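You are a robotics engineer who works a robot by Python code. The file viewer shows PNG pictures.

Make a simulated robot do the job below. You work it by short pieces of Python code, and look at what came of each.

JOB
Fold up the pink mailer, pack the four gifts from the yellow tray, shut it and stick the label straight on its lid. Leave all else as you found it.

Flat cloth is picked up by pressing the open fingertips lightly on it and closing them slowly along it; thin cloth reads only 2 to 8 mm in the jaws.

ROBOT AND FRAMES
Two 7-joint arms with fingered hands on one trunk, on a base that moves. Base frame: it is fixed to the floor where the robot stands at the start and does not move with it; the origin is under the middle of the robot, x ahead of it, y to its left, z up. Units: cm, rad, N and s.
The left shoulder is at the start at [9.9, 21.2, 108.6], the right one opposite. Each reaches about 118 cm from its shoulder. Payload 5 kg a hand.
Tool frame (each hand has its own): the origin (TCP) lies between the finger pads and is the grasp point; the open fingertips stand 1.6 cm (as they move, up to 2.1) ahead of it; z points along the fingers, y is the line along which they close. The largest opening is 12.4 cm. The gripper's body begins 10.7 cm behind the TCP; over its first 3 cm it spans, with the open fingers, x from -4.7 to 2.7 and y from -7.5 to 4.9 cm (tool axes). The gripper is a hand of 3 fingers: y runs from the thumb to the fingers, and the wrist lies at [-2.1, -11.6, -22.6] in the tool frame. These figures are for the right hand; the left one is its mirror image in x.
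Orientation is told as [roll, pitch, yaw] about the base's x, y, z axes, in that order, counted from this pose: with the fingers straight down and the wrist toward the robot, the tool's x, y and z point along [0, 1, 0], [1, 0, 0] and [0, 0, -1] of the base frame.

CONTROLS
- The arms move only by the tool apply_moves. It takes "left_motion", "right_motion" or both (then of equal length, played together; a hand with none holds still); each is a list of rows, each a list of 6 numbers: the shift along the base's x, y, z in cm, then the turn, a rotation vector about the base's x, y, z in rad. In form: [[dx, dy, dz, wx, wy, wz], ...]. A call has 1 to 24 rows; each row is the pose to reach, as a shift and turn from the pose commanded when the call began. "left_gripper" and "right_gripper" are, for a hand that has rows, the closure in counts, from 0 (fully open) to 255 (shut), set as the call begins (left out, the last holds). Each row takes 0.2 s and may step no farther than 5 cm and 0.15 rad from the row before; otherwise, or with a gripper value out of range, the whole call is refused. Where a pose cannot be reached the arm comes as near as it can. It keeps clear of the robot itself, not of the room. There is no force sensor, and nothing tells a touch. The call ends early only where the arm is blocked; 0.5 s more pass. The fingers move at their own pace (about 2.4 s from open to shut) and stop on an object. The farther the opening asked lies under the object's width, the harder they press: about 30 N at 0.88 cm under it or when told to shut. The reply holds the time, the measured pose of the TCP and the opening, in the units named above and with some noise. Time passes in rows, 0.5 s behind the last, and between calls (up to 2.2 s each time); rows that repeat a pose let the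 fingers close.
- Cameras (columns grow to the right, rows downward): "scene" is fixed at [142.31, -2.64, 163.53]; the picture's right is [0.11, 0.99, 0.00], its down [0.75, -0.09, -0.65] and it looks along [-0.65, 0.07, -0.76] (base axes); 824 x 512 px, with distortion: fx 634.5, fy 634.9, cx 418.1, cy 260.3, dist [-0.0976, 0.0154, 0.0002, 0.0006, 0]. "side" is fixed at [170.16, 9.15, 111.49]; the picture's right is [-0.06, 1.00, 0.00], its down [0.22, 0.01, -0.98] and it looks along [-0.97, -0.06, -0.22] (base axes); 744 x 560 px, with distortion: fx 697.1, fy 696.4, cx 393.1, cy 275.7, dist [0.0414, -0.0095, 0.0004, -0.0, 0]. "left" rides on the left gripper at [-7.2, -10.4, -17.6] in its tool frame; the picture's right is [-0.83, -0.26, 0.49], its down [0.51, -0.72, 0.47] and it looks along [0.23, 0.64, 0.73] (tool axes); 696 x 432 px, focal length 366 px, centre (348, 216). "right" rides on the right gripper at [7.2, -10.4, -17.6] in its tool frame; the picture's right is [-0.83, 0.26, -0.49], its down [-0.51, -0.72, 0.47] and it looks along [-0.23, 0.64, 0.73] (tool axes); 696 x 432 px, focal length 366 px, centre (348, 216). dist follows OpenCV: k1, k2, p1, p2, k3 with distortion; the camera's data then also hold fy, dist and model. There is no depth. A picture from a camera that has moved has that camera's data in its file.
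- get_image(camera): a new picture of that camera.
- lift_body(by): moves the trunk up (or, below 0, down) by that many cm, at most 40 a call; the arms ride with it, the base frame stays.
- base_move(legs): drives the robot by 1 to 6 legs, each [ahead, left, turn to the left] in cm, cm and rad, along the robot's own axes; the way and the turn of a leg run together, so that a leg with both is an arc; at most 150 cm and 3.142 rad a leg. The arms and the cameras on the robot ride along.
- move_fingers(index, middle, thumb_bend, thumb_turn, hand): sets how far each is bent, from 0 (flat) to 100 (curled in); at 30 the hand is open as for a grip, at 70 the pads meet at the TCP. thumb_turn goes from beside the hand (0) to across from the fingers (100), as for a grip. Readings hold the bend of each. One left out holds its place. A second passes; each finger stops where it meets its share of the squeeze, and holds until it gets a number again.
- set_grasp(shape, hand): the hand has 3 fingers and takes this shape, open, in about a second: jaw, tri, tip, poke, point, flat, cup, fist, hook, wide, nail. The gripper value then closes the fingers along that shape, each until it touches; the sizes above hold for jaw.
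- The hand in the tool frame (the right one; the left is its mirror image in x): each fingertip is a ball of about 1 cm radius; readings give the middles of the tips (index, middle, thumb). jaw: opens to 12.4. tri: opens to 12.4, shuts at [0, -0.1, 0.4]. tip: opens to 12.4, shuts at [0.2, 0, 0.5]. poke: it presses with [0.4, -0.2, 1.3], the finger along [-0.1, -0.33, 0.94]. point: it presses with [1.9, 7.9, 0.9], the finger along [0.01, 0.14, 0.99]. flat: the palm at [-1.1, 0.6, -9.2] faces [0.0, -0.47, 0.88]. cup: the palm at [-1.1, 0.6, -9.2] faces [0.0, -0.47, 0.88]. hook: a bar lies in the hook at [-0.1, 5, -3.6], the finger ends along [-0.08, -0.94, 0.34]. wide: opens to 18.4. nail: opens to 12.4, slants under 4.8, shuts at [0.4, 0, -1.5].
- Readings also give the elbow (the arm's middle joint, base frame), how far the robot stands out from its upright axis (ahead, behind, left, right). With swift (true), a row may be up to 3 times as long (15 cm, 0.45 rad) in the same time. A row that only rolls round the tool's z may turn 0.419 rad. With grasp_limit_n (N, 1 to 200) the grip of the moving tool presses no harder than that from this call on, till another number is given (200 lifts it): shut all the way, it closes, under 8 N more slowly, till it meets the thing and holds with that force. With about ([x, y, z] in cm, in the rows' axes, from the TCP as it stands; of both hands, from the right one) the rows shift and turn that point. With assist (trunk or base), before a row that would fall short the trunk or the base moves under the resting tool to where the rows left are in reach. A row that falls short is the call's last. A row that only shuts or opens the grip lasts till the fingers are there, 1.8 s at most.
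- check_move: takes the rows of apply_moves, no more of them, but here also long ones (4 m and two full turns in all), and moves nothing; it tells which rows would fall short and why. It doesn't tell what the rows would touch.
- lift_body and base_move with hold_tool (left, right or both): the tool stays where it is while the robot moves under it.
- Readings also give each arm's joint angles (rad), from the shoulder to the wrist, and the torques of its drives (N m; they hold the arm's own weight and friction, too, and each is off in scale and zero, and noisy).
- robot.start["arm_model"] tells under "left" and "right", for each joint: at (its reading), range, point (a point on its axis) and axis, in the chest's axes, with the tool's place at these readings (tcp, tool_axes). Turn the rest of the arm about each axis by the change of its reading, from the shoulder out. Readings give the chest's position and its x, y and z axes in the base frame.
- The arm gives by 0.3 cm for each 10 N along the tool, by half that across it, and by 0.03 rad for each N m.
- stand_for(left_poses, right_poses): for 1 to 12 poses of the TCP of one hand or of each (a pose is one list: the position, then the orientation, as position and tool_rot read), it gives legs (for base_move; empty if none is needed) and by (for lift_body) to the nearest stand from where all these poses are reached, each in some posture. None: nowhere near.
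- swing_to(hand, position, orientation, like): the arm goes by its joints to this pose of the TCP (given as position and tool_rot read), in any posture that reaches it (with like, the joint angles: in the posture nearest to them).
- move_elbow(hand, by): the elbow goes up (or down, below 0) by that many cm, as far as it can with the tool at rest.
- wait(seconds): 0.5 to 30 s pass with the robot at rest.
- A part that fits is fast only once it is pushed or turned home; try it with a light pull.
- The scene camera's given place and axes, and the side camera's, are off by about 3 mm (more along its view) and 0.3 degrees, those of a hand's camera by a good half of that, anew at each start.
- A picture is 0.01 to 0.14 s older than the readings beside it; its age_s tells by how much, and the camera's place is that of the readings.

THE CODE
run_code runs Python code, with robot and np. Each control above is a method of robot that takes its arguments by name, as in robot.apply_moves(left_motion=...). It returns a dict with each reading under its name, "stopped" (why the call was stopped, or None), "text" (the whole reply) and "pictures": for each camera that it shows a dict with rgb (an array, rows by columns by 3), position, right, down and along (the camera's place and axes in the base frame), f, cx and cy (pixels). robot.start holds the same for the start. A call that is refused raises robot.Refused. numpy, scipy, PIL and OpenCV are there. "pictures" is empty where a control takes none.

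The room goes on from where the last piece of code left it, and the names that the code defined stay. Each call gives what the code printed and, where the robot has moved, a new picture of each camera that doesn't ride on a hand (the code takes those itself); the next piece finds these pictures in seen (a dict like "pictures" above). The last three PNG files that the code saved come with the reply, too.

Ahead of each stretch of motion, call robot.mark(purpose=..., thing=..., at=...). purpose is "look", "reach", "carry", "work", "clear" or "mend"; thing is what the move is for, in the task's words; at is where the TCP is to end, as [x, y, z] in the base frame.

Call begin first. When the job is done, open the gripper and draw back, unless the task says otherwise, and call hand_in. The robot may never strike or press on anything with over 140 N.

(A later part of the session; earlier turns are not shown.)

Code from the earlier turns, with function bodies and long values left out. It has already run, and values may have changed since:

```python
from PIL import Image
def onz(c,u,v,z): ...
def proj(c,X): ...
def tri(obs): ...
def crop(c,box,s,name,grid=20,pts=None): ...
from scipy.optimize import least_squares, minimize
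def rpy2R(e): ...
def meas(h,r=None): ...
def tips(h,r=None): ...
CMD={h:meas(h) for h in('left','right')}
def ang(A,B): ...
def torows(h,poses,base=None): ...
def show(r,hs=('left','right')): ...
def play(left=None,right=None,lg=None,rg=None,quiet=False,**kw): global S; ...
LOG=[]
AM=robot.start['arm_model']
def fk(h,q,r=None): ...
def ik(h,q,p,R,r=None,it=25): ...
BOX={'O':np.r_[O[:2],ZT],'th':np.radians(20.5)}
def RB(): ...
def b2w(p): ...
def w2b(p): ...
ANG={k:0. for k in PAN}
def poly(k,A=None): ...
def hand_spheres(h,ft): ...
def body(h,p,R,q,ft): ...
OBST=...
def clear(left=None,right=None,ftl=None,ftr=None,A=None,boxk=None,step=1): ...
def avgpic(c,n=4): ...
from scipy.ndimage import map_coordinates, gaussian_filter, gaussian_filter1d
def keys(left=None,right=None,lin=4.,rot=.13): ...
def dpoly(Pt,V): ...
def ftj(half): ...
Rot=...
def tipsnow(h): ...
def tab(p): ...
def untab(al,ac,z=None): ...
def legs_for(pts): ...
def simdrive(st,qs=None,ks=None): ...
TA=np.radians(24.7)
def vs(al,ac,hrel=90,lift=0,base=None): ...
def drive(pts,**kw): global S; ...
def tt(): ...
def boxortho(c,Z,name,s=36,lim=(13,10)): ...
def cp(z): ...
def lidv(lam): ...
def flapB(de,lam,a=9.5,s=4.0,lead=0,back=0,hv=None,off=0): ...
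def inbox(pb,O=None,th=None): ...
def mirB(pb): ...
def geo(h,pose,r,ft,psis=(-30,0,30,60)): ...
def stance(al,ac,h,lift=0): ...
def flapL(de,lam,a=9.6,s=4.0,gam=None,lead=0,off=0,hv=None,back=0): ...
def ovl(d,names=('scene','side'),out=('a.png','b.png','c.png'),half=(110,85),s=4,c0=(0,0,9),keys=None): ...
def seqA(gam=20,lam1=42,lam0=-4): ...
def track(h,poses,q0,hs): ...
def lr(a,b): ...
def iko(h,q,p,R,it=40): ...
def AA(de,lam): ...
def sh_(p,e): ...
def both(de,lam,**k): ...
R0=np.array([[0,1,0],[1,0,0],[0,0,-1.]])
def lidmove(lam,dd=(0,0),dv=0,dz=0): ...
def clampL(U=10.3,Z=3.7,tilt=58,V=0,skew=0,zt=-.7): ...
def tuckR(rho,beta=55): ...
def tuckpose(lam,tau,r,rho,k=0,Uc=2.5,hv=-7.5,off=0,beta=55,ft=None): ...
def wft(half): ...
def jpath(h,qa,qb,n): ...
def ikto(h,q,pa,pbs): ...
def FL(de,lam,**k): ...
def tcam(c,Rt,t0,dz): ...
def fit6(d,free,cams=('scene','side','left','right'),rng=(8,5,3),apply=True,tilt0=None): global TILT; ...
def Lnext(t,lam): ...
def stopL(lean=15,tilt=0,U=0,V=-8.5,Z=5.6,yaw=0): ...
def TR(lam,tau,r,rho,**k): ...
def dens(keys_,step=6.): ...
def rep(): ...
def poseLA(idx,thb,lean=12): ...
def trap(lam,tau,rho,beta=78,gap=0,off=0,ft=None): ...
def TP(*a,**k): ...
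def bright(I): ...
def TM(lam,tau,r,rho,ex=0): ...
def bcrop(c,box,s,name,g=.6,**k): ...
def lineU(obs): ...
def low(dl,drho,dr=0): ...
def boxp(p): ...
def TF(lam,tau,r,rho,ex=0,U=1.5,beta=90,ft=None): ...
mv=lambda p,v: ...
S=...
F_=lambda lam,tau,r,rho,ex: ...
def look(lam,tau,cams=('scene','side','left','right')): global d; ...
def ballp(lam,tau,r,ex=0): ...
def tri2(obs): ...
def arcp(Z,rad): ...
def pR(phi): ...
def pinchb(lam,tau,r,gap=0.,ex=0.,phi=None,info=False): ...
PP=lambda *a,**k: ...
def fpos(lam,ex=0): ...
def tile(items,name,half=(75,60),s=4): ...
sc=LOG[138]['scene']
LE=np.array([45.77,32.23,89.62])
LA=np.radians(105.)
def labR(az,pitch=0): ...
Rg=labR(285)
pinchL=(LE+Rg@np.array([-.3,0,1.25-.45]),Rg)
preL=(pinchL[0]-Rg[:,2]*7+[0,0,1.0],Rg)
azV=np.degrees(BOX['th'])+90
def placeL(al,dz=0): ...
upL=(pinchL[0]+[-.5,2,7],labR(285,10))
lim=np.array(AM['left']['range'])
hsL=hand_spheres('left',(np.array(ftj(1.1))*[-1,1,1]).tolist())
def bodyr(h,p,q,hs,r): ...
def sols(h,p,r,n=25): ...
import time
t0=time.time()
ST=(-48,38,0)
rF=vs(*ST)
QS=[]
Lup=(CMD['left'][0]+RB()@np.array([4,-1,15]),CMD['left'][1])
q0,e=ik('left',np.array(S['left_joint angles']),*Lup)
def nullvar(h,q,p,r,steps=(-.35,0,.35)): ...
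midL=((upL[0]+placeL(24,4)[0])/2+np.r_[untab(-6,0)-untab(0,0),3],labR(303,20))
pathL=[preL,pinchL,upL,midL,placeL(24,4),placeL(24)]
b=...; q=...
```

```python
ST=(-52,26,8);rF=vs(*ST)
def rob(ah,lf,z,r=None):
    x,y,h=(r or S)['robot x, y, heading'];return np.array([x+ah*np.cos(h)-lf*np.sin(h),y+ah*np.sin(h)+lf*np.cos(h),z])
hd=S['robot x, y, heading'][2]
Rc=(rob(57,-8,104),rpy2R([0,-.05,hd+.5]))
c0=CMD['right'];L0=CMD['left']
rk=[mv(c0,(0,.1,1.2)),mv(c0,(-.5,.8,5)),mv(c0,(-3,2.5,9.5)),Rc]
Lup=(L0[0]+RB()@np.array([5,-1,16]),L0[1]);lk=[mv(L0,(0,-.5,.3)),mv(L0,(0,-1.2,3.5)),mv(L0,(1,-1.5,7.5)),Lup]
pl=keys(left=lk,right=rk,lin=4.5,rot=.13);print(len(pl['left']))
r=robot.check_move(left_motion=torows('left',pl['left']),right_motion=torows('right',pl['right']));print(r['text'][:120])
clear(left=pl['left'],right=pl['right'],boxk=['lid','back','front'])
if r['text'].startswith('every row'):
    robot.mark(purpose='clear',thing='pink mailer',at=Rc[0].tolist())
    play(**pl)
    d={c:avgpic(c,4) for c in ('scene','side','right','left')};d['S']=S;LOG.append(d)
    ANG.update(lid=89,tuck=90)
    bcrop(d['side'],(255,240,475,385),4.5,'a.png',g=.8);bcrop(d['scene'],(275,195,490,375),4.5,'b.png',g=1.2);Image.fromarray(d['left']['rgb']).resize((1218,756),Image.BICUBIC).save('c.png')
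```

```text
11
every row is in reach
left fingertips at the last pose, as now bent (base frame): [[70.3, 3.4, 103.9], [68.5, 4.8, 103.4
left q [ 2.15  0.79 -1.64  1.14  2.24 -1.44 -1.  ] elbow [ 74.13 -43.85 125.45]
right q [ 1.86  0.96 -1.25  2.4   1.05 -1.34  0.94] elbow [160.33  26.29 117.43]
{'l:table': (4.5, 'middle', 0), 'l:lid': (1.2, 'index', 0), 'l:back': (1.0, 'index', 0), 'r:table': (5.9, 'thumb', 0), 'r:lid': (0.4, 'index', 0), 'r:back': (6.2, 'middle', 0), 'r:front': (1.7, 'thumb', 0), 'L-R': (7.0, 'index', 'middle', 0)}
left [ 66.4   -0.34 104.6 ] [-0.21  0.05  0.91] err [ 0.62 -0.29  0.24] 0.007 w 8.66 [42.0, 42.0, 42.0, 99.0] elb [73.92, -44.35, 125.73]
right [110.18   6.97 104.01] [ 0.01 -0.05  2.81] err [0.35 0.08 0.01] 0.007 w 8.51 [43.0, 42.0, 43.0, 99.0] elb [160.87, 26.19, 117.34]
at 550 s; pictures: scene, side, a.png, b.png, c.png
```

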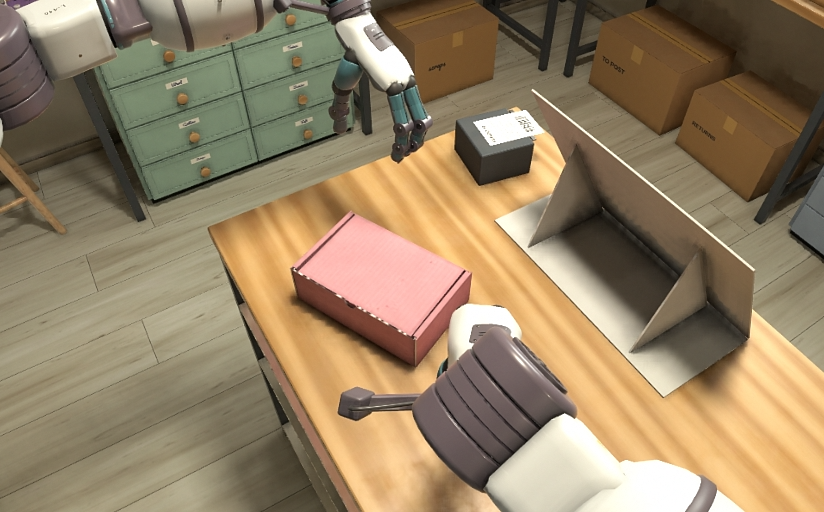

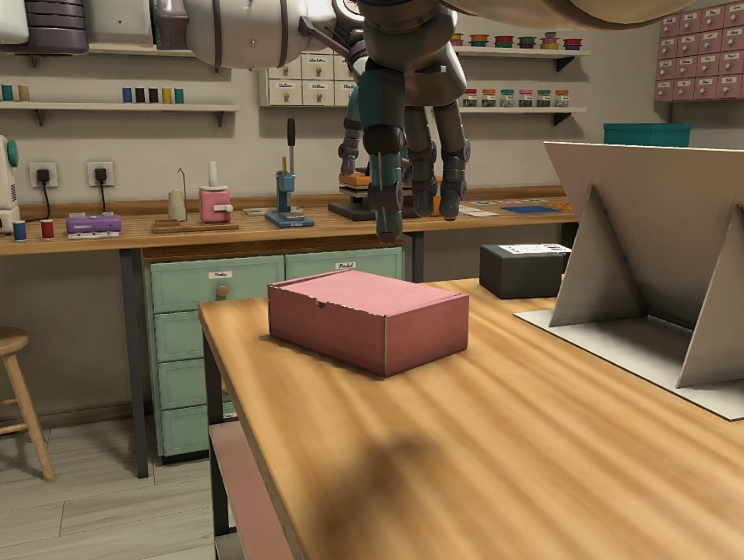

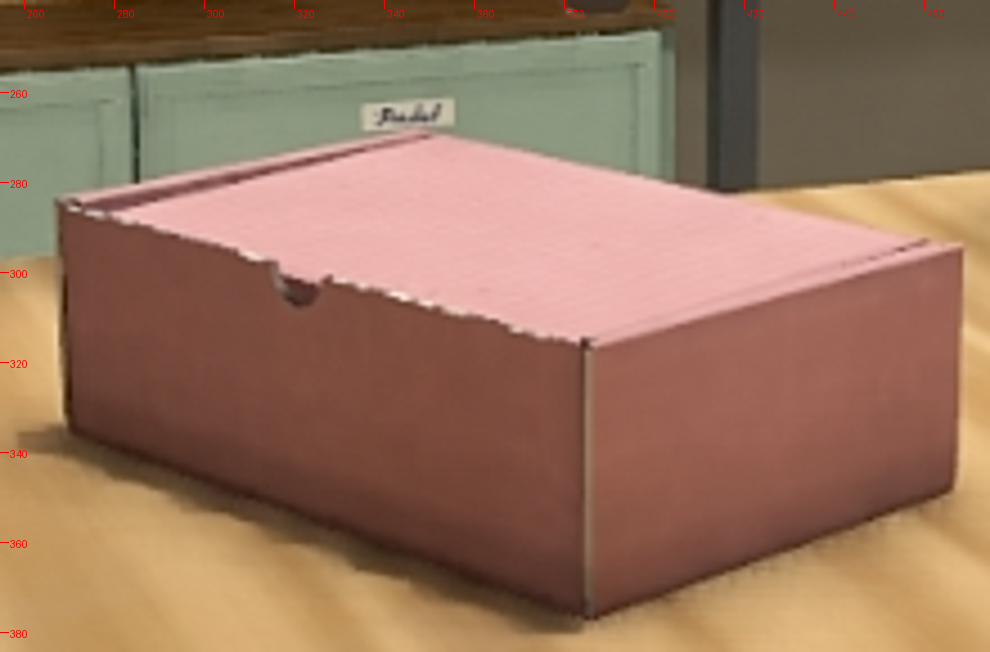

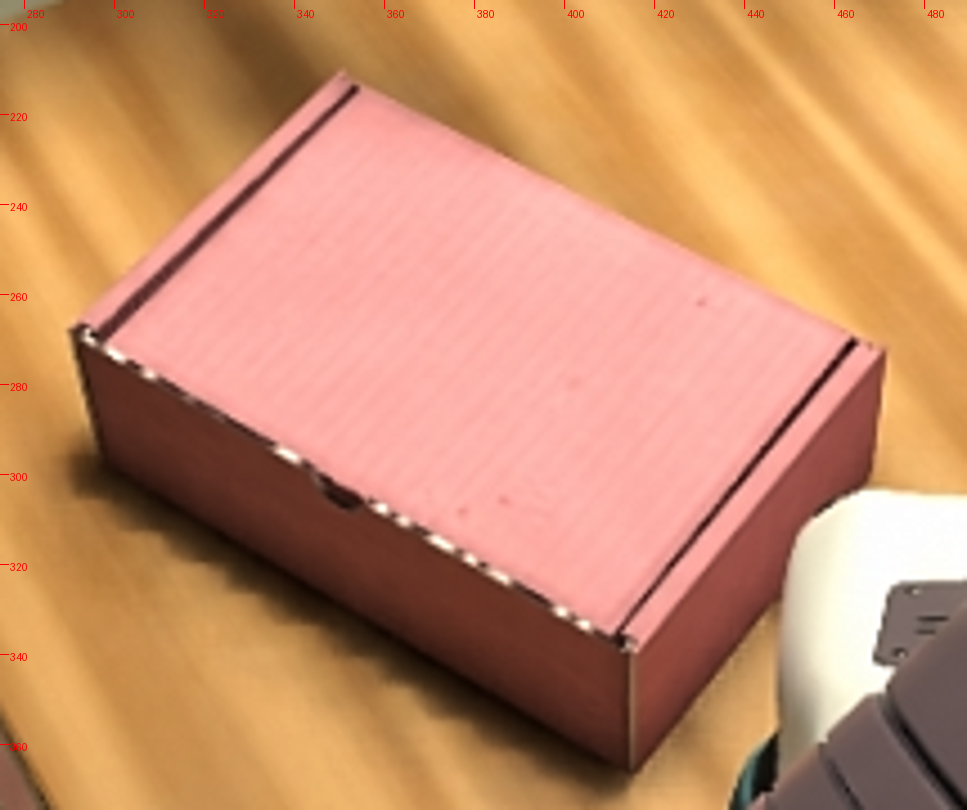

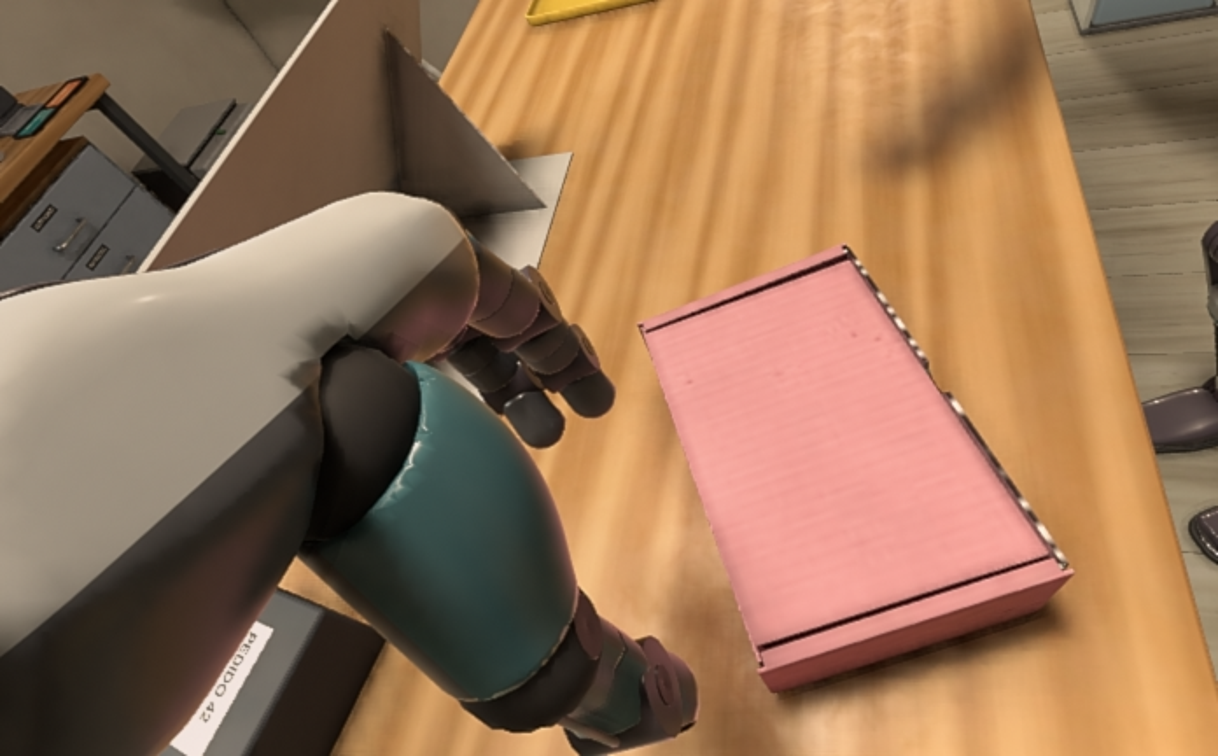

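```python
CN={}
for nm,o in dict(bf=[('scene',350.7,210),('side',348,268),('left',433.8,383.5)],ff=[('scene',290,266.7),('side',267,283.5),('left',612.8,326)],fn=[('scene',415,338.7),('side',385,315.8),('left',483.2,140.3)],bn=[('scene',471,271.5),('side',468.2,293.8),('left',365.4,185.4)]).items():
    X,e=tri([(d[c],u,v) for c,u,v in o]);CN[nm]=X;print(nm,w2b(X).round(2),e)
Cn=np.array([CN[k] for k in('bf','ff','fn','bn')]);ua=(CN['bf']-CN['bn']+CN['ff']-CN['fn']);va=(CN['ff']-CN['bf']+CN['fn']-CN['bn'])
print(np.degrees(np.arctan2(ua[1],ua[0])),np.degrees(np.arctan2(va[1],va[0]))-90,np.degrees(BOX['th']),w2b(Cn.mean(0)))
OFF=10
Rg=labR(285+OFF);axL=np.array([np.cos(LA),np.sin(LA),0])
pinchL=(LE-axL*1.25-Rg@np.array([.3,0,.45]),Rg)
carryF=(pinchL[0]+axL*9+np.r_[untab(-3,0)-untab(0,0),12],labR(285+OFF,5))
qc,e=ik('left',np.array([1.7,1.3,-1.35,1.5,-.7,1.5,-1.7]),*carryF,r=rF,it=60);print(qc.round(2),e)
q0=np.array(S['left_joint angles']);hs0=hand_spheres('left',S['left_fingertips']);bR_=body('right',*meas('right'),np.array(S['right_joint angles']),S['right_fingertips'])
for t in np.linspace(0,1,9):
    q=q0+(qc-q0)*t;p_,R_,J,_=fk('left',q);b=bodyr('left',(p_,R_),q,hs0,S)
    cl={k:round(float((np.min([dpoly(b[:,:3],V) for V in Vs],0)-b[:,3]).min()),1) for k,Vs in OBST.items() if k!='tray'}
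    print(tab(p_).round(),p_[2].round(),'elbow',tab(J[3]).round(),J[3][2].round(),cl,'lid',round(float((dpoly(b[:,:3],b2w(poly('lid')))-b[:,3]).min()),1),lr(b,bR_))
DP=[(*untab(10,-50),TA+np.radians(82)),(*untab(-38,-30),TA+np.radians(45)),(*untab(*ST[:2]),TA+np.radians(ST[2]))]
legs,st=legs_for(DP);print(np.round(legs,2));simdrive(st,qs={'left':qc},ks=['lid'])
```

```text
bf [11.95 -7.39  7.42] [0.08, 0.05, 0.04]
ff [11.95  7.65  7.47] [0.04, 0.03, 0.03]
fn [-11.29   7.64   7.36] [0.09, 0.09, 0.06]
bn [-11.46  -7.32   7.35] [0.07, 0.13, 0.11]
-131.12780298176284 -131.37794070746395 -131.05199391392372 [0.28 0.14 7.4 ]
[ 1.78  1.24 -1.35  1.5  -0.82  1.45 -1.53] 4.3435746850661874e-05
[18. 25.] 105.0 elbow [  6. -18.] 126.0 {'board': 17.4, 'table': 20.4, 'disp': 23.5} lid 13.6 (29.3, 'upper', 'upper')
[ 7. 32.] 101.0 elbow [  5. -20.] 124.0 {'board': 15.7, 'table': 16.2, 'disp': 15.0} lid 16.0 (29.3, 'upper', 'upper')
[-3. 38.] 104.0 elbow [  4. -23.] 123.0 {'board': 20.1, 'table': 18.5, 'disp': 14.3} lid 24.1 (29.3, 'upper', 'upper')
[-8. 41.] 111.0 elbow [  3. -25.] 121.0 {'board': 23.7, 'table': 25.8, 'disp': 20.7} lid 27.5 (29.3, 'upper', 'upper')
[-6. 42.] 119.0 elbow [  2. -28.] 120.0 {'board': 23.8, 'table': 28.7, 'disp': 25.8} lid 29.7 (29.3, 'upper', 'upper')
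[ 1. 39.] 123.0 elbow [  1. -30.] 119.0 {'board': 21.4, 'table': 27.8, 'disp': 28.1} lid 28.3 (29.3, 'upper', 'upper')
[10. 32.] 120.0 elbow [  1. -33.] 119.0 {'board': 19.9, 'table': 27.1, 'disp': 27.9} lid 22.5 (29.3, 'upper', 'upper')
[15. 23.] 112.0 elbow [  0. -36.] 118.0 {'board': 24.9, 'table': 20.4, 'disp': 28.3} lid 13.3 (29.3, 'upper', 'upper')
[15. 11.] 102.0 elbow [ -0. -38.] 118.0 {'board': 36.7, 'table': 11.9, 'disp': 35.9} lid 8.6 (29.3, 'upper', 'upper')
[[-1.51 60.84 -0.45]
 [-3.58 52.79 -0.65]
 [12.68 57.35 -0.65]]
{'Ltable': (11.9, 'middle', 4), 'Llid': (8.6, 'index', 0), 'Rlid': (12.8, 'index', 13), 'Ldisp': (7.2, 'index', 33)}
centre to table 43.0 min across -51.0 min along -52.0
at 550 s; pictures: none, as the robot has not moved
```

```python
BOX['O']=BOX['O']+RB()@np.array([.28,.14,0]);BOX['th']=np.radians(-131.2);ANG.update(lid=90,back=90,front=90,tuck=90)
p_,R_,_,_=fk('left',qc)
def R2rpy(R): return Rot.from_matrix(R@R0.T).as_euler('xyz')
assert ang(rpy2R(R2rpy(R_)),R_)<1e-3
robot.mark(purpose='reach',thing='label',at=pinchL[0].tolist())
try:
    S=robot.swing_to(hand='left',position=p_.tolist(),orientation=R2rpy(R_).tolist(),like=qc.tolist());CMD['left']=(p_,R_)
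    print(S['text'][:300]);show(S);print(S['left_joint angles'],S['chest position'])
except robot.Refused as e: print('refused',e)
```

```text
time: 557.7
left_position: [69.1, -13.99, 101.97]
left_tool_rot: [-0.024, 1.49, -2.557]
left_gripper_width: 8.66
left_shape: wide
left_bend: [42.0, 42.0, 42.0, 99.0]
left_fingertips: [[-0.79, 5.21, 0.49], [1.6, 5.3, 0.48], [-0.02, -5.49, 0.36]]
left_joint angles: [1.787, 1.234, -1.353, 1.489, -0.815
left [ 69.1  -13.99 101.97] [-0.02  1.49 -2.56] err [-0.11 -0.06 -0.05] 0.007 w 8.66 [42.0, 42.0, 42.0, 99.0] elb [76.63, -64.9, 118.14]
right [110.18   6.94 104.03] [ 0.01 -0.05  2.81] err [0.35 0.05 0.03] 0.007 w 8.51 [43.0, 42.0, 43.0, 99.0] elb [160.73, 26.22, 117.38]
[1.787, 1.234, -1.353, 1.489, -0.815, 1.445, -1.531] [138.65, -36.28, 123.39]
at 558 s; pictures: scene, side
```

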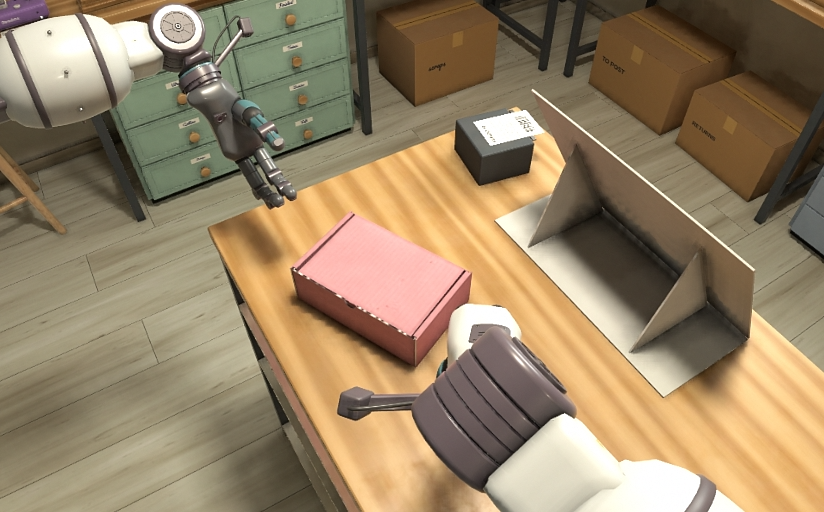

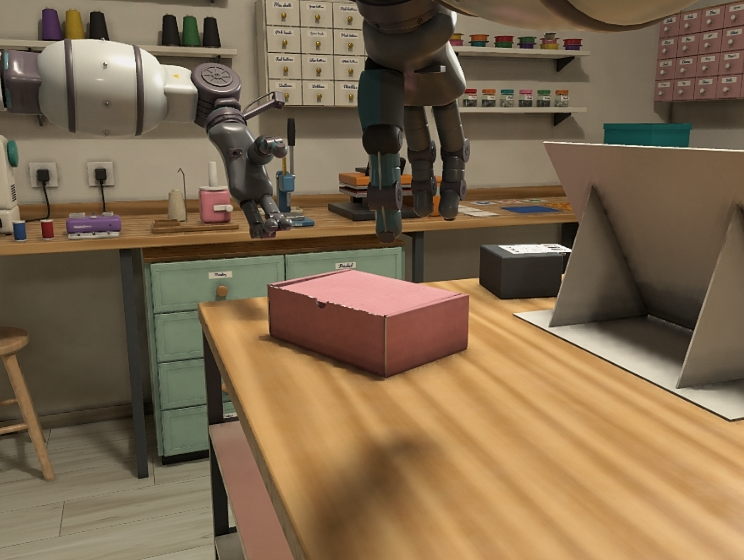

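```python
legs,st=legs_for(DP);simdrive(st,ks=['lid'])
robot.mark(purpose='reach',thing='label',at=pinchL[0].tolist())
drive(DP)
d={c:avgpic(c,4) for c in ('scene','side','right','left')};d['S']=S;LOG.append(d)
print(meas('left')[0],carryF[0],S['chest position'])
Image.fromarray(d['left']['rgb']).resize((1392,864),Image.BICUBIC).save('a.png');Image.fromarray(d['right']['rgb']).resize((1044,648),Image.BICUBIC).save('b.png')
```

```text
{'Ltable': (11.8, 'middle', 33), 'Llid': (8.3, 'index', 0), 'Rlid': (13.0, 'index', 11), 'Ldisp': (7.0, 'index', 33)}
centre to table 43.0 min across -51.0 min along -52.0
stopped None [-49.67  27.63] 6.239720937064458
left [ 44.5   40.34 102.02] [-0.02  1.49  1.96] err [-0.25 -0.01  0.  ] 0.009 w 8.66 [42.0, 42.0, 42.0, 99.0] elb [-7.58, 42.96, 117.86]
right [ 57.04  -3.77 103.91] [ 0.01 -0.05  1.05] err [ 0.01 -0.16 -0.09] 0.008 w 8.51 [43.0, 42.0, 43.0, 99.0] elb [66.12, -57.5, 117.3]
[ 44.5   40.34 102.02] [ 41.12  39.   101.62] [8.86, -23.24, 123.33]
at 573 s; pictures: scene, side, a.png, b.png
```

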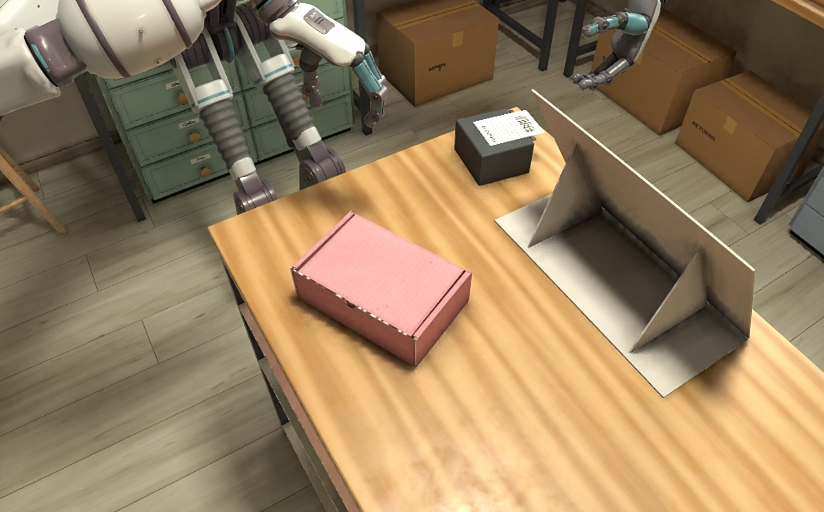

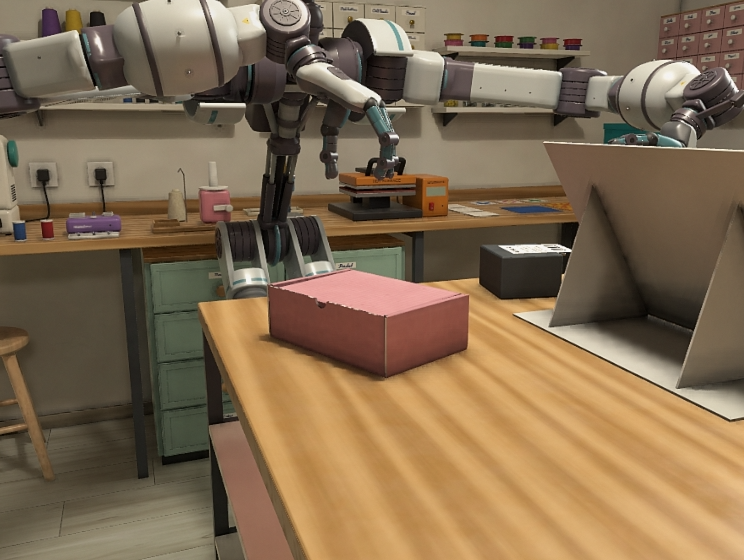

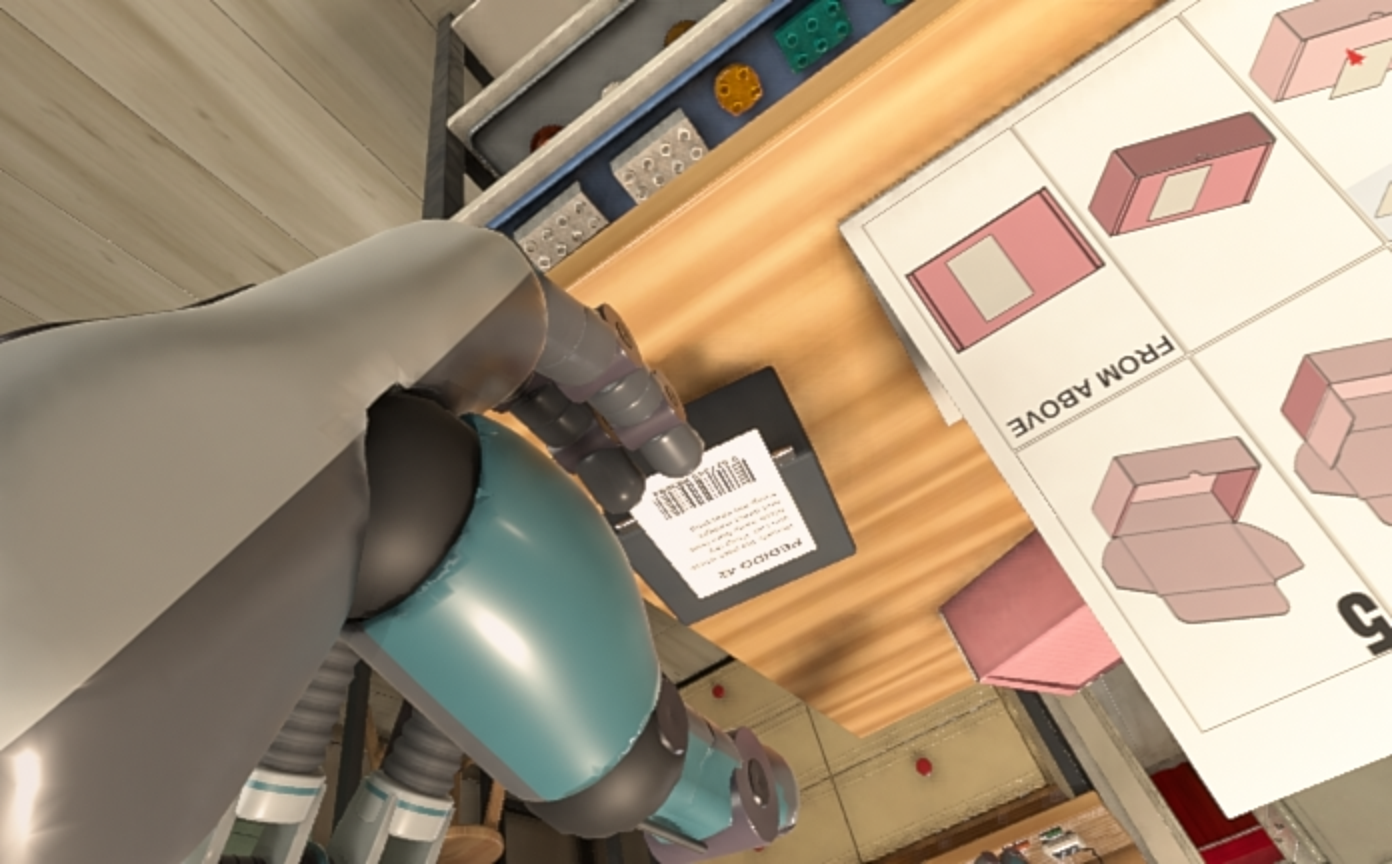

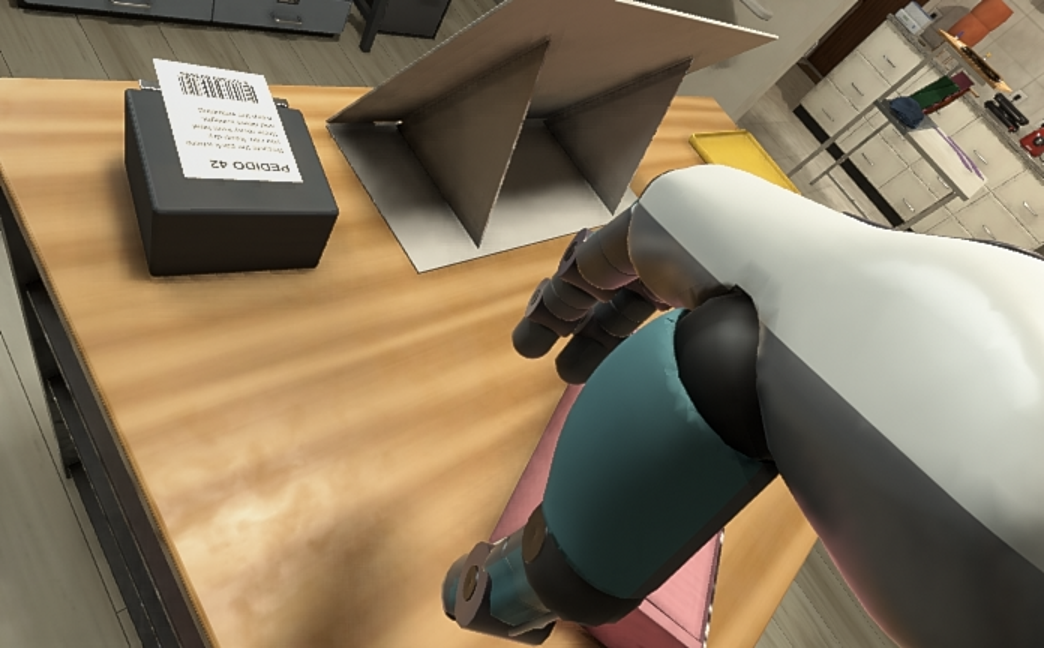

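```python
def quad(c,guess,thr=None,n=14,w=3.5):
    """refine a bright quad's corners by line fits on its edges"""
    im=gaussian_filter(c['rgb'][...,2].astype(float),.5);g=np.array(guess,float);cen=g.mean(0);Ls=[]
    for i in range(4):
        a,b=g[i],g[(i+1)%4];t=(b-a)/np.linalg.norm(b-a);nn=np.array([t[1],-t[0]]);nn*=np.sign(nn@(a-cen));P_=[]
        for s in np.linspace(.08,.92,n):
            p=a+(b-a)*s;ss=np.arange(-w,w+.01,.1);v=map_coordinates(im,[p[1]+nn[1]*ss,p[0]+nn[0]*ss],order=1);gr=-np.gradient(v);k=gr.argmax()
            if gr[k]>1.2:
                wg=np.clip(gr-gr[k]*.5,0,None)*(np.abs(ss-ss[k])<1.5);P_.append((s,(wg*ss).sum()/wg.sum()))
        P_=np.array(P_)
        if len(P_)<4: Ls.append((a,b));continue
        x=least_squares(lambda x:x[0]+x[1]*P_[:,0]-P_[:,1],[np.median(P_[:,1]),0],loss='cauchy',f_scale=.3).x;Ls.append((a+nn*x[0],b+nn*(x[0]+x[1])))
    H_=[np.cross([*a,1],[*b,1]) for a,b in Ls];out=[np.cross(H_[i-1],H_[i]) for i in range(4)]
    return np.array([o[:2]/o[2] for o in out])
Q={'right':quad(d['right'],[(122.5,117.8),(201.2,121.8),(175.2,49.8),(101.8,38.5)]),'scene':quad(d['scene'],[(472.3,121),(490.5,145),(543.5,132),(525.2,109.3)],w=2),'left':quad(d['left'],[(349.3,298.8),(407.8,274.3),(378.3,214.3),(306,243)])}
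print(Q)
LC=[]
for i,nm in enumerate('ABCD'):
    X,e=tri([(d[c],*Q[c][i]) for c in Q if not(c=='left' and nm=='D')]);LC.append(X);print(nm,X.round(2),e)
LC=np.array(LC);ax=(LC[2]+LC[3]-LC[0]-LC[1])/2;print(np.linalg.norm(ax),np.linalg.norm(LC[1]-LC[0]),np.linalg.norm(LC[2]-LC[3]),np.degrees(np.arctan2(ax[1],ax[0])),(LC[2]+LC[3])/2)
for i in (0,1,2): print(tri([(d[c],*Q[c][i]) for c in('left','right')]))
```

```text
{'right': array([[122.7 , 117.65],
       [201.51, 121.14],
       [175.61,  49.87],
       [101.09,  38.28]]), 'scene': array([[472.14, 121.19],
       [489.97, 145.33],
       [545.07, 132.05],
       [525.34, 109.24]]), 'left': array([[349.68, 299.21],
       [408.28, 273.57],
       [377.68, 213.44],
       [307.25, 246.71]])}
A [44.91 20.07 89.82] [0.05, 0.06, 0.04]
B [52.38 22.02 89.75] [0.1, 0.09, 0.09]
C [49.56 33.22 89.65] [0.1, 0.1, 0.07]
D [42.06 31.27 89.64] [0.06, 0.06]
11.552826226020496 7.717846656397432 7.744700964054611 104.1914127181286 [45.81 32.25 89.64]
(array([44.9 , 20.  , 89.83]), [0.02, 0.02])
(array([52.36, 21.93, 89.77]), [0.07, 0.07])
(array([49.56, 33.11, 89.62]), [0.04, 0.04])
at 573 s; pictures: none, as the robot has not moved
```

```python
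LE=np.array([45.81,32.22,89.63]);LA=np.radians(104.4);axL=np.array([np.cos(LA),np.sin(LA),0])
Rg=labR(284.4+OFF);pinchL=(LE-axL*1.25-Rg@np.array([.3,0,.45])+[0,0,.03],Rg)
pre=(pinchL[0]+axL*3.6,Rg)
ks=[(pre[0]+axL*3.5+[0,0,7],labR(294.4,3)),(pre[0]+axL*2.2+[0,0,2],Rg),(pre[0]+axL*1+[0,0,.3],Rg),pre]
rows=keys(left=ks,lin=3)['left'];print(len(rows))
r=robot.check_move(left_motion=torows('left',rows+[pinchL]));print(r['text'][:120])
clear(left=rows+[pinchL],ftl=(np.array(ftj(2.6))*[-1,1,1]).tolist())
if r['text'].startswith('every row'):
    robot.mark(purpose='reach',thing='label',at=pinchL[0].tolist())
    play(left=rows,lg=212);print(S['left_fingertips'],tips('left'))
    d={c:avgpic(c,4) for c in ('scene','side','right','left')};d['S']=S;LOG.append(d)
    pts=np.vstack([tips('left'),LC])
    crop(d['left'],np.array([230,130,530,400]),3.2,'a.png',pts=proj(d['left'],pts));crop(d['right'],np.array([50,0,250,140]),5,'b.png',pts=proj(d['right'],pts));crop(d['scene'],np.array([460,70,600,170]),7,'c.png',pts=proj(d['scene'],pts))
```

```text
6
every row is in reach
left fingertips at the last pose, as now bent (base frame): [[46.8, 31.5, 84.4], [44.7, 30.4, 84.4
left q [ 1.6   1.2  -1.41  1.61 -0.78  1.17 -1.61] elbow [ -6.72  42.55 113.59]
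{'l:table': (0.7, 'middle', 6), 'l:disp': (-1.0, 'index', 6), 'L-R': (29.3, 'upper', 'upper', 0)}
left [44.99 35.2  89.47] [ 2.75  1.56 -1.53] err [-0.32  0.17 -0.19] 0.013 w 3.13 [61.0, 60.0, 60.0, 100.0] elb [-7.32, 42.7, 113.51]
[[-0.79, 2.35, 0.47], [1.48, 2.53, 0.51], [0.0, -2.57, 0.31]] [[45.91 35.09 87.12]
 [43.87 34.09 86.95]
 [45.12 34.94 92.04]]
at 575 s; pictures: scene, side, a.png, b.png, c.png
```

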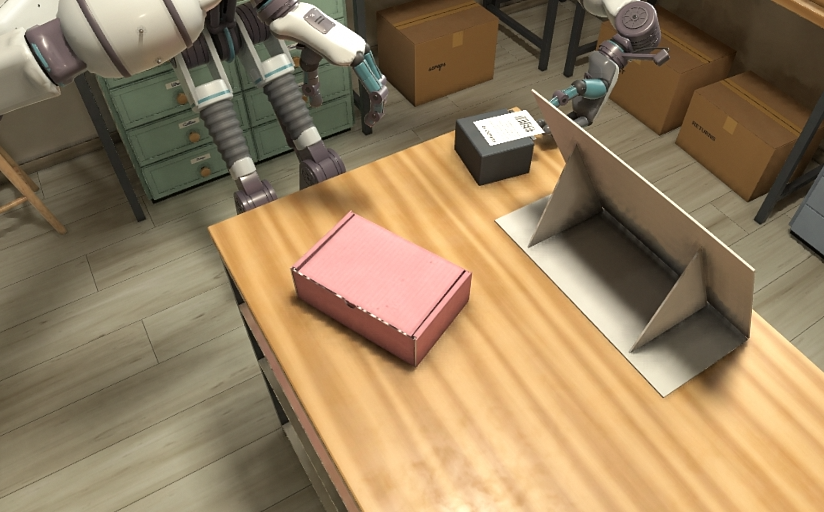

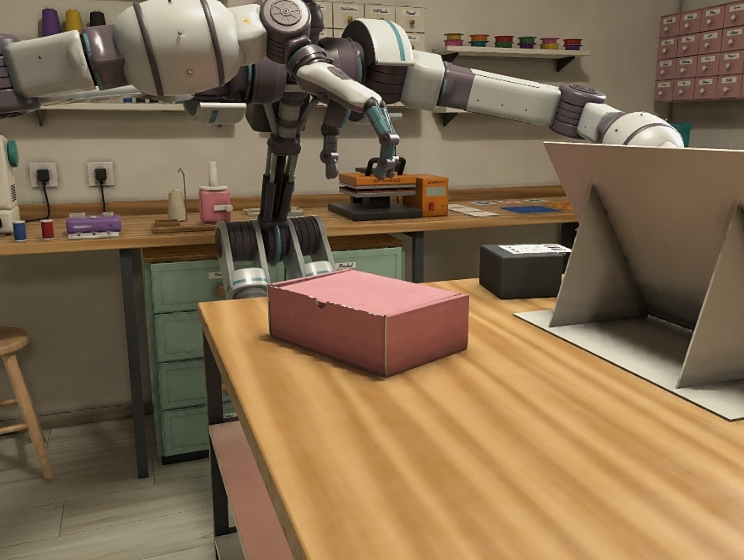

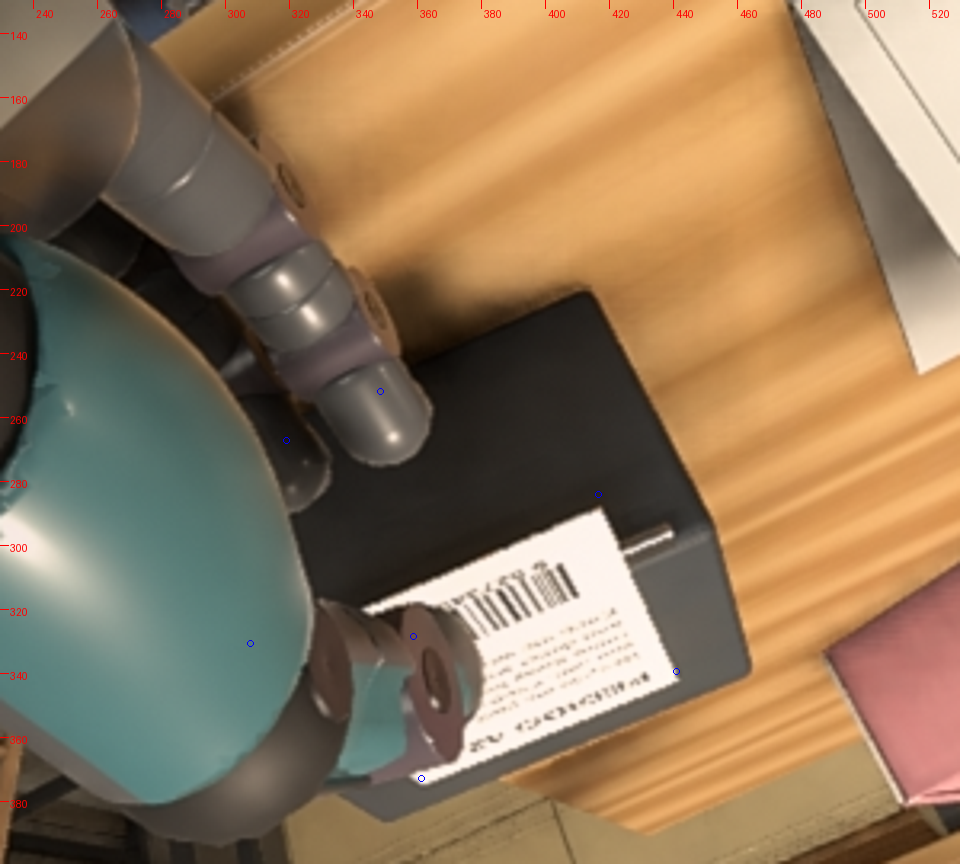

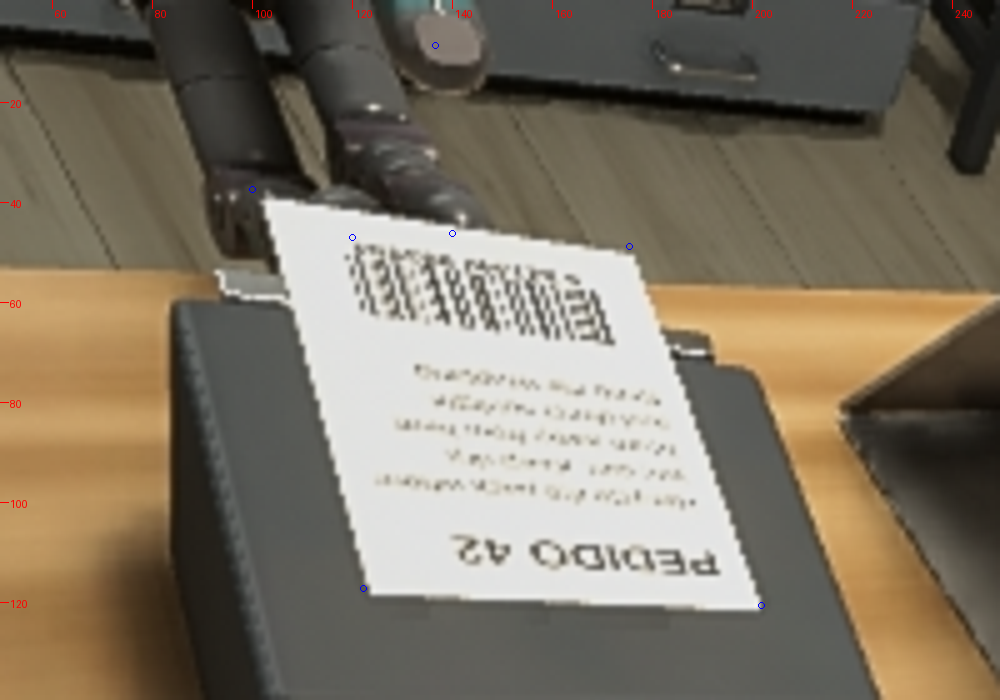

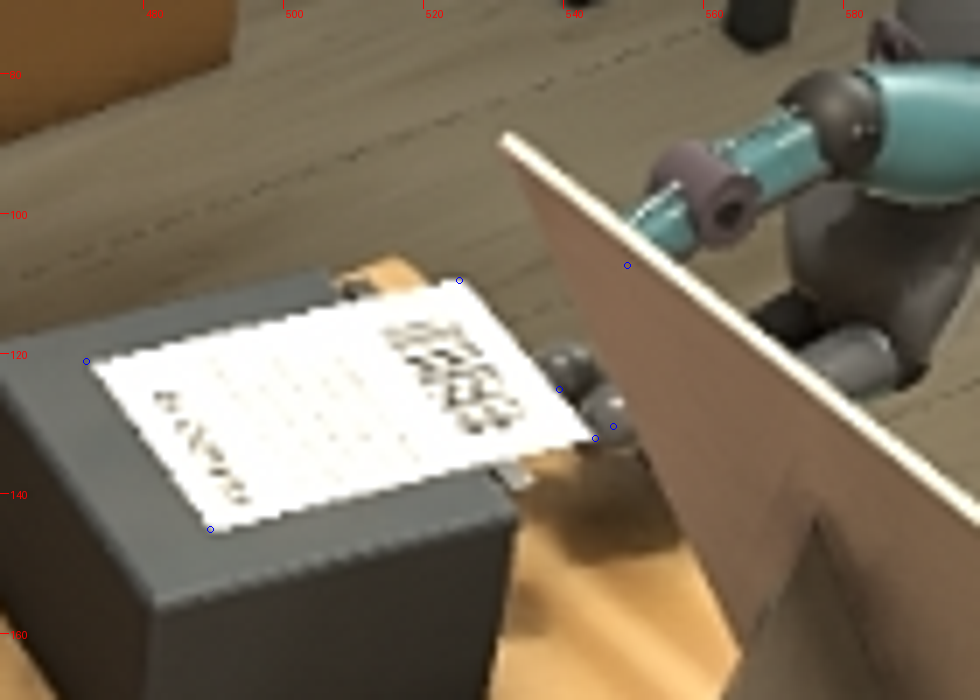

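```python
EL=meas('left')[0]-CMD['left'][0];print(EL)
tg=(pinchL[0]-EL+[0,0,.02],Rg)
play(left=[(tg[0]+axL*1.6,Rg),(tg[0]+axL*.3,Rg),tg]);print(tips('left'),((tips('left')-LE)@axL).round(2))
if abs(meas('left')[0][2]-pinchL[0][2])<.25:
    play(left=[tg],lg=255,grasp_limit_n=10);print(S['left_fingertips'],tips('left'))
d={c:avgpic(c,3) for c in ('scene','side','right','left')};d['S']=S;LOG.append(d)
pts=np.vstack([tips('left'),LC])
crop(d['left'],np.array([230,160,530,430]),3.2,'a.png',pts=proj(d['left'],pts));crop(d['right'],np.array([50,0,250,140]),5,'b.png',pts=proj(d['right'],pts));crop(d['side'],np.array([470,220,590,310]),8,'c.png',pts=proj(d['side'],pts))
```

```text
[-0.32  0.17 -0.19]
left [46.15 31.56 89.97] [ 2.72  1.56 -1.55] err [-0.38  0.19  0.1 ] 0.014 w 3.23 [60.0, 60.0, 60.0, 100.0] elb [-7.06, 42.51, 113.26]
[[47.08 31.42 87.4 ]
 [44.96 30.41 87.38]
 [46.28 31.3  92.54]] [-1.09 -1.54 -1.01]
at 576 s; pictures: scene, side, a.png, b.png, c.png
```

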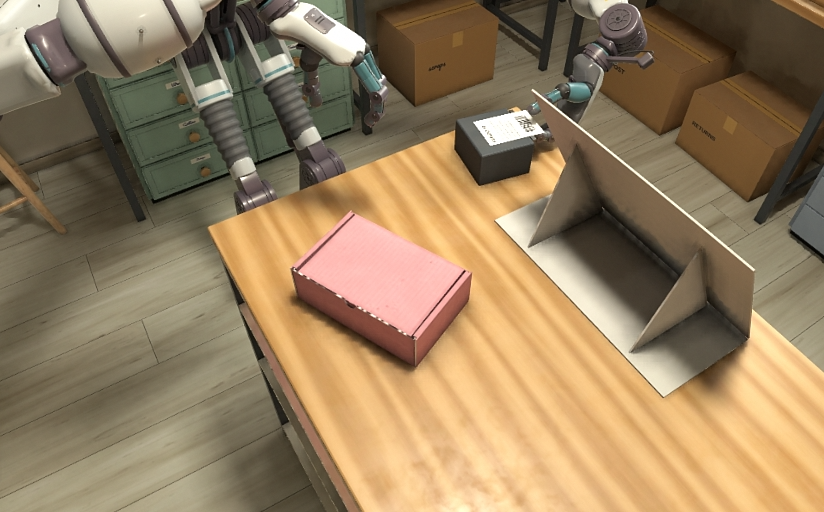

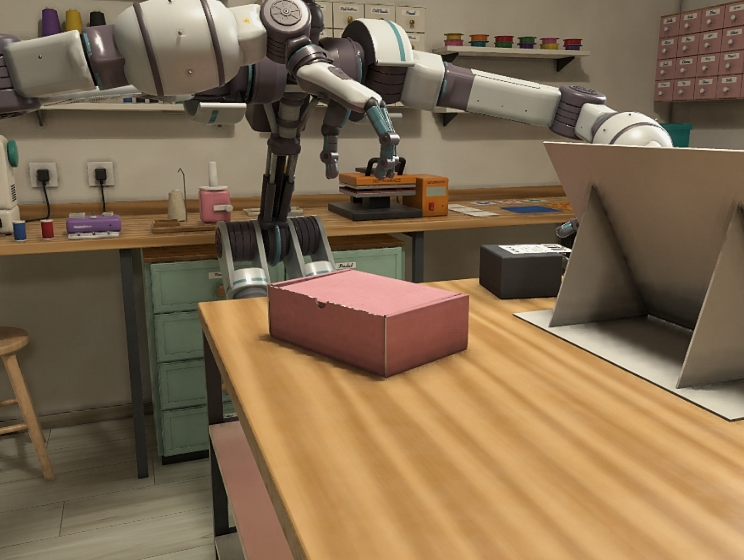

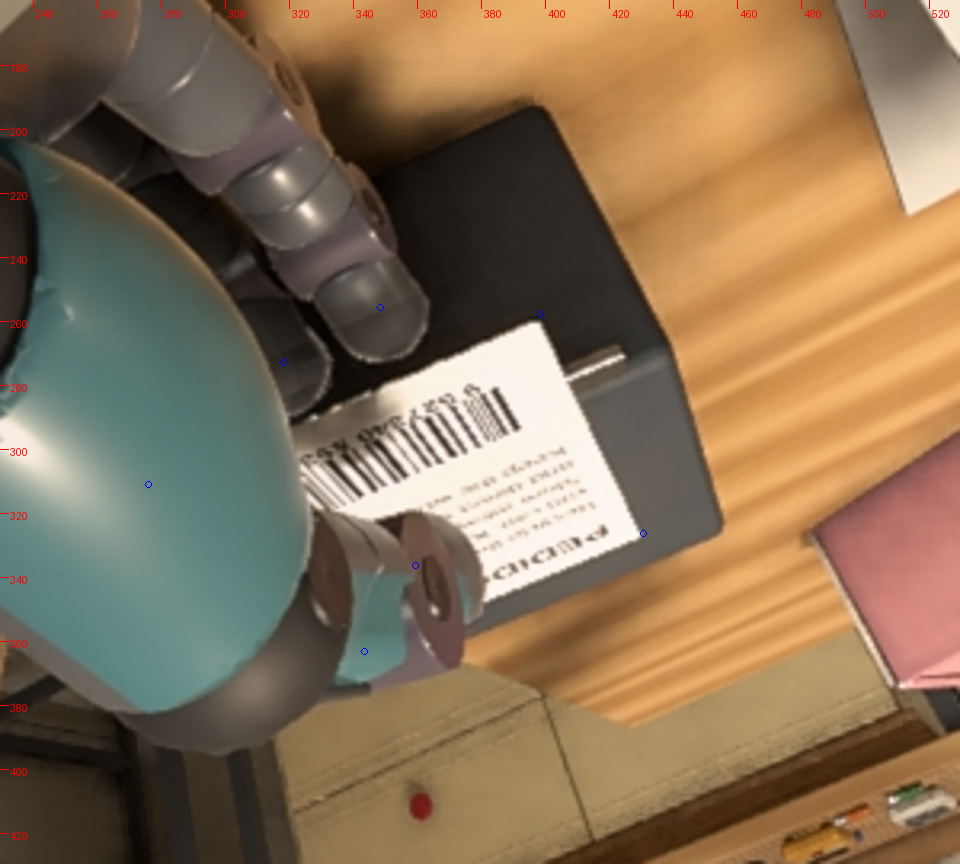

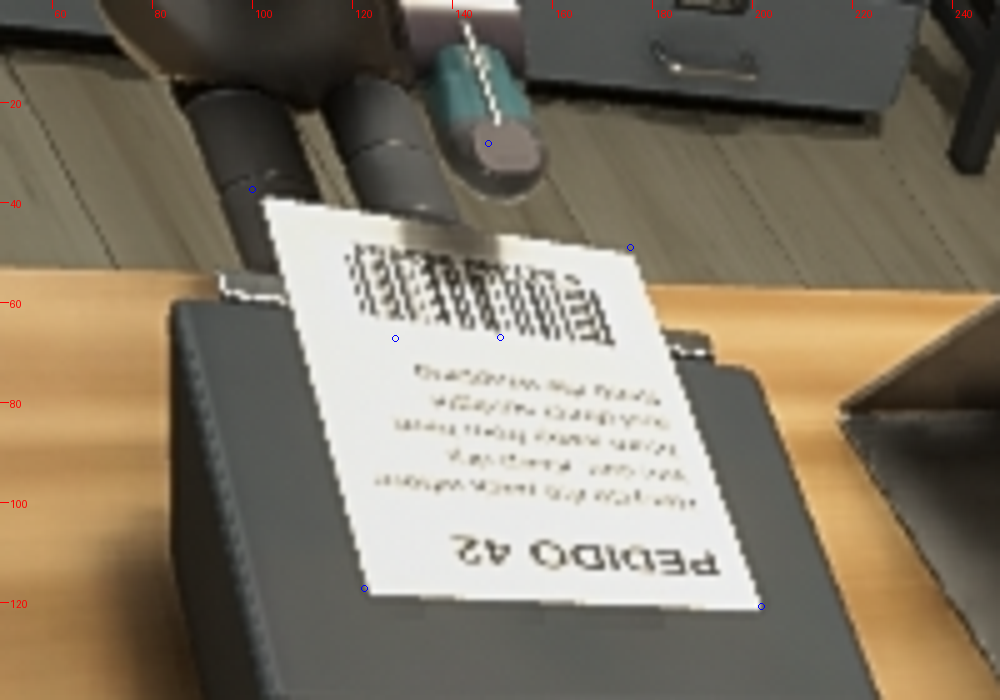

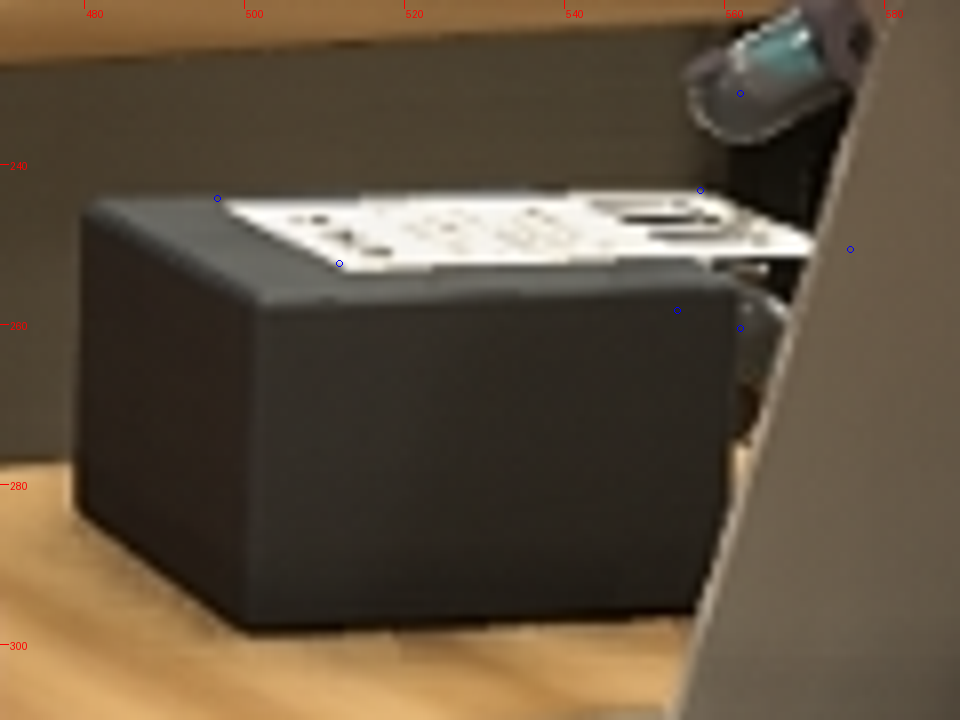

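```python
tg=(tg[0]+[0,0,-.36],Rg)
play(left=[tg]*4,lg=255,grasp_limit_n=10);print(S['left_fingertips'],tips('left'),S['left_gripper_width'])
d={c:avgpic(c,3) for c in ('scene','side','right','left')};d['S']=S;LOG.append(d)
pts=np.vstack([tips('left'),LC]);print(b2w(tipsnow('left')))
crop(d['left'],np.array([230,160,530,430]),3.2,'a.png',pts=proj(d['left'],pts));crop(d['right'],np.array([50,0,250,140]),5,'b.png',pts=proj(d['right'],pts));crop(d['side'],np.array([470,220,590,310]),8,'c.png',pts=proj(d['side'],pts))
```

```text
left [46.17 31.61 89.62] [ 2.67  1.56 -1.6 ] err [-0.36  0.24  0.11] 0.015 w 0.67 [69.0, 69.0, 66.0, 100.0] elb [-7.02, 42.55, 113.48]
[[-0.74, 1.19, 0.45], [1.52, 1.09, 0.49], [-0.01, -1.59, 0.27]] [[47.03 31.51 88.43]
 [45.   30.51 88.54]
 [46.29 31.38 91.21]] 0.67
[[47.2  31.3  88.5 ]
 [45.1  30.3  88.5 ]
 [46.4  31.19 91.  ]]
at 577 s; pictures: scene, side, a.png, b.png, c.png
```

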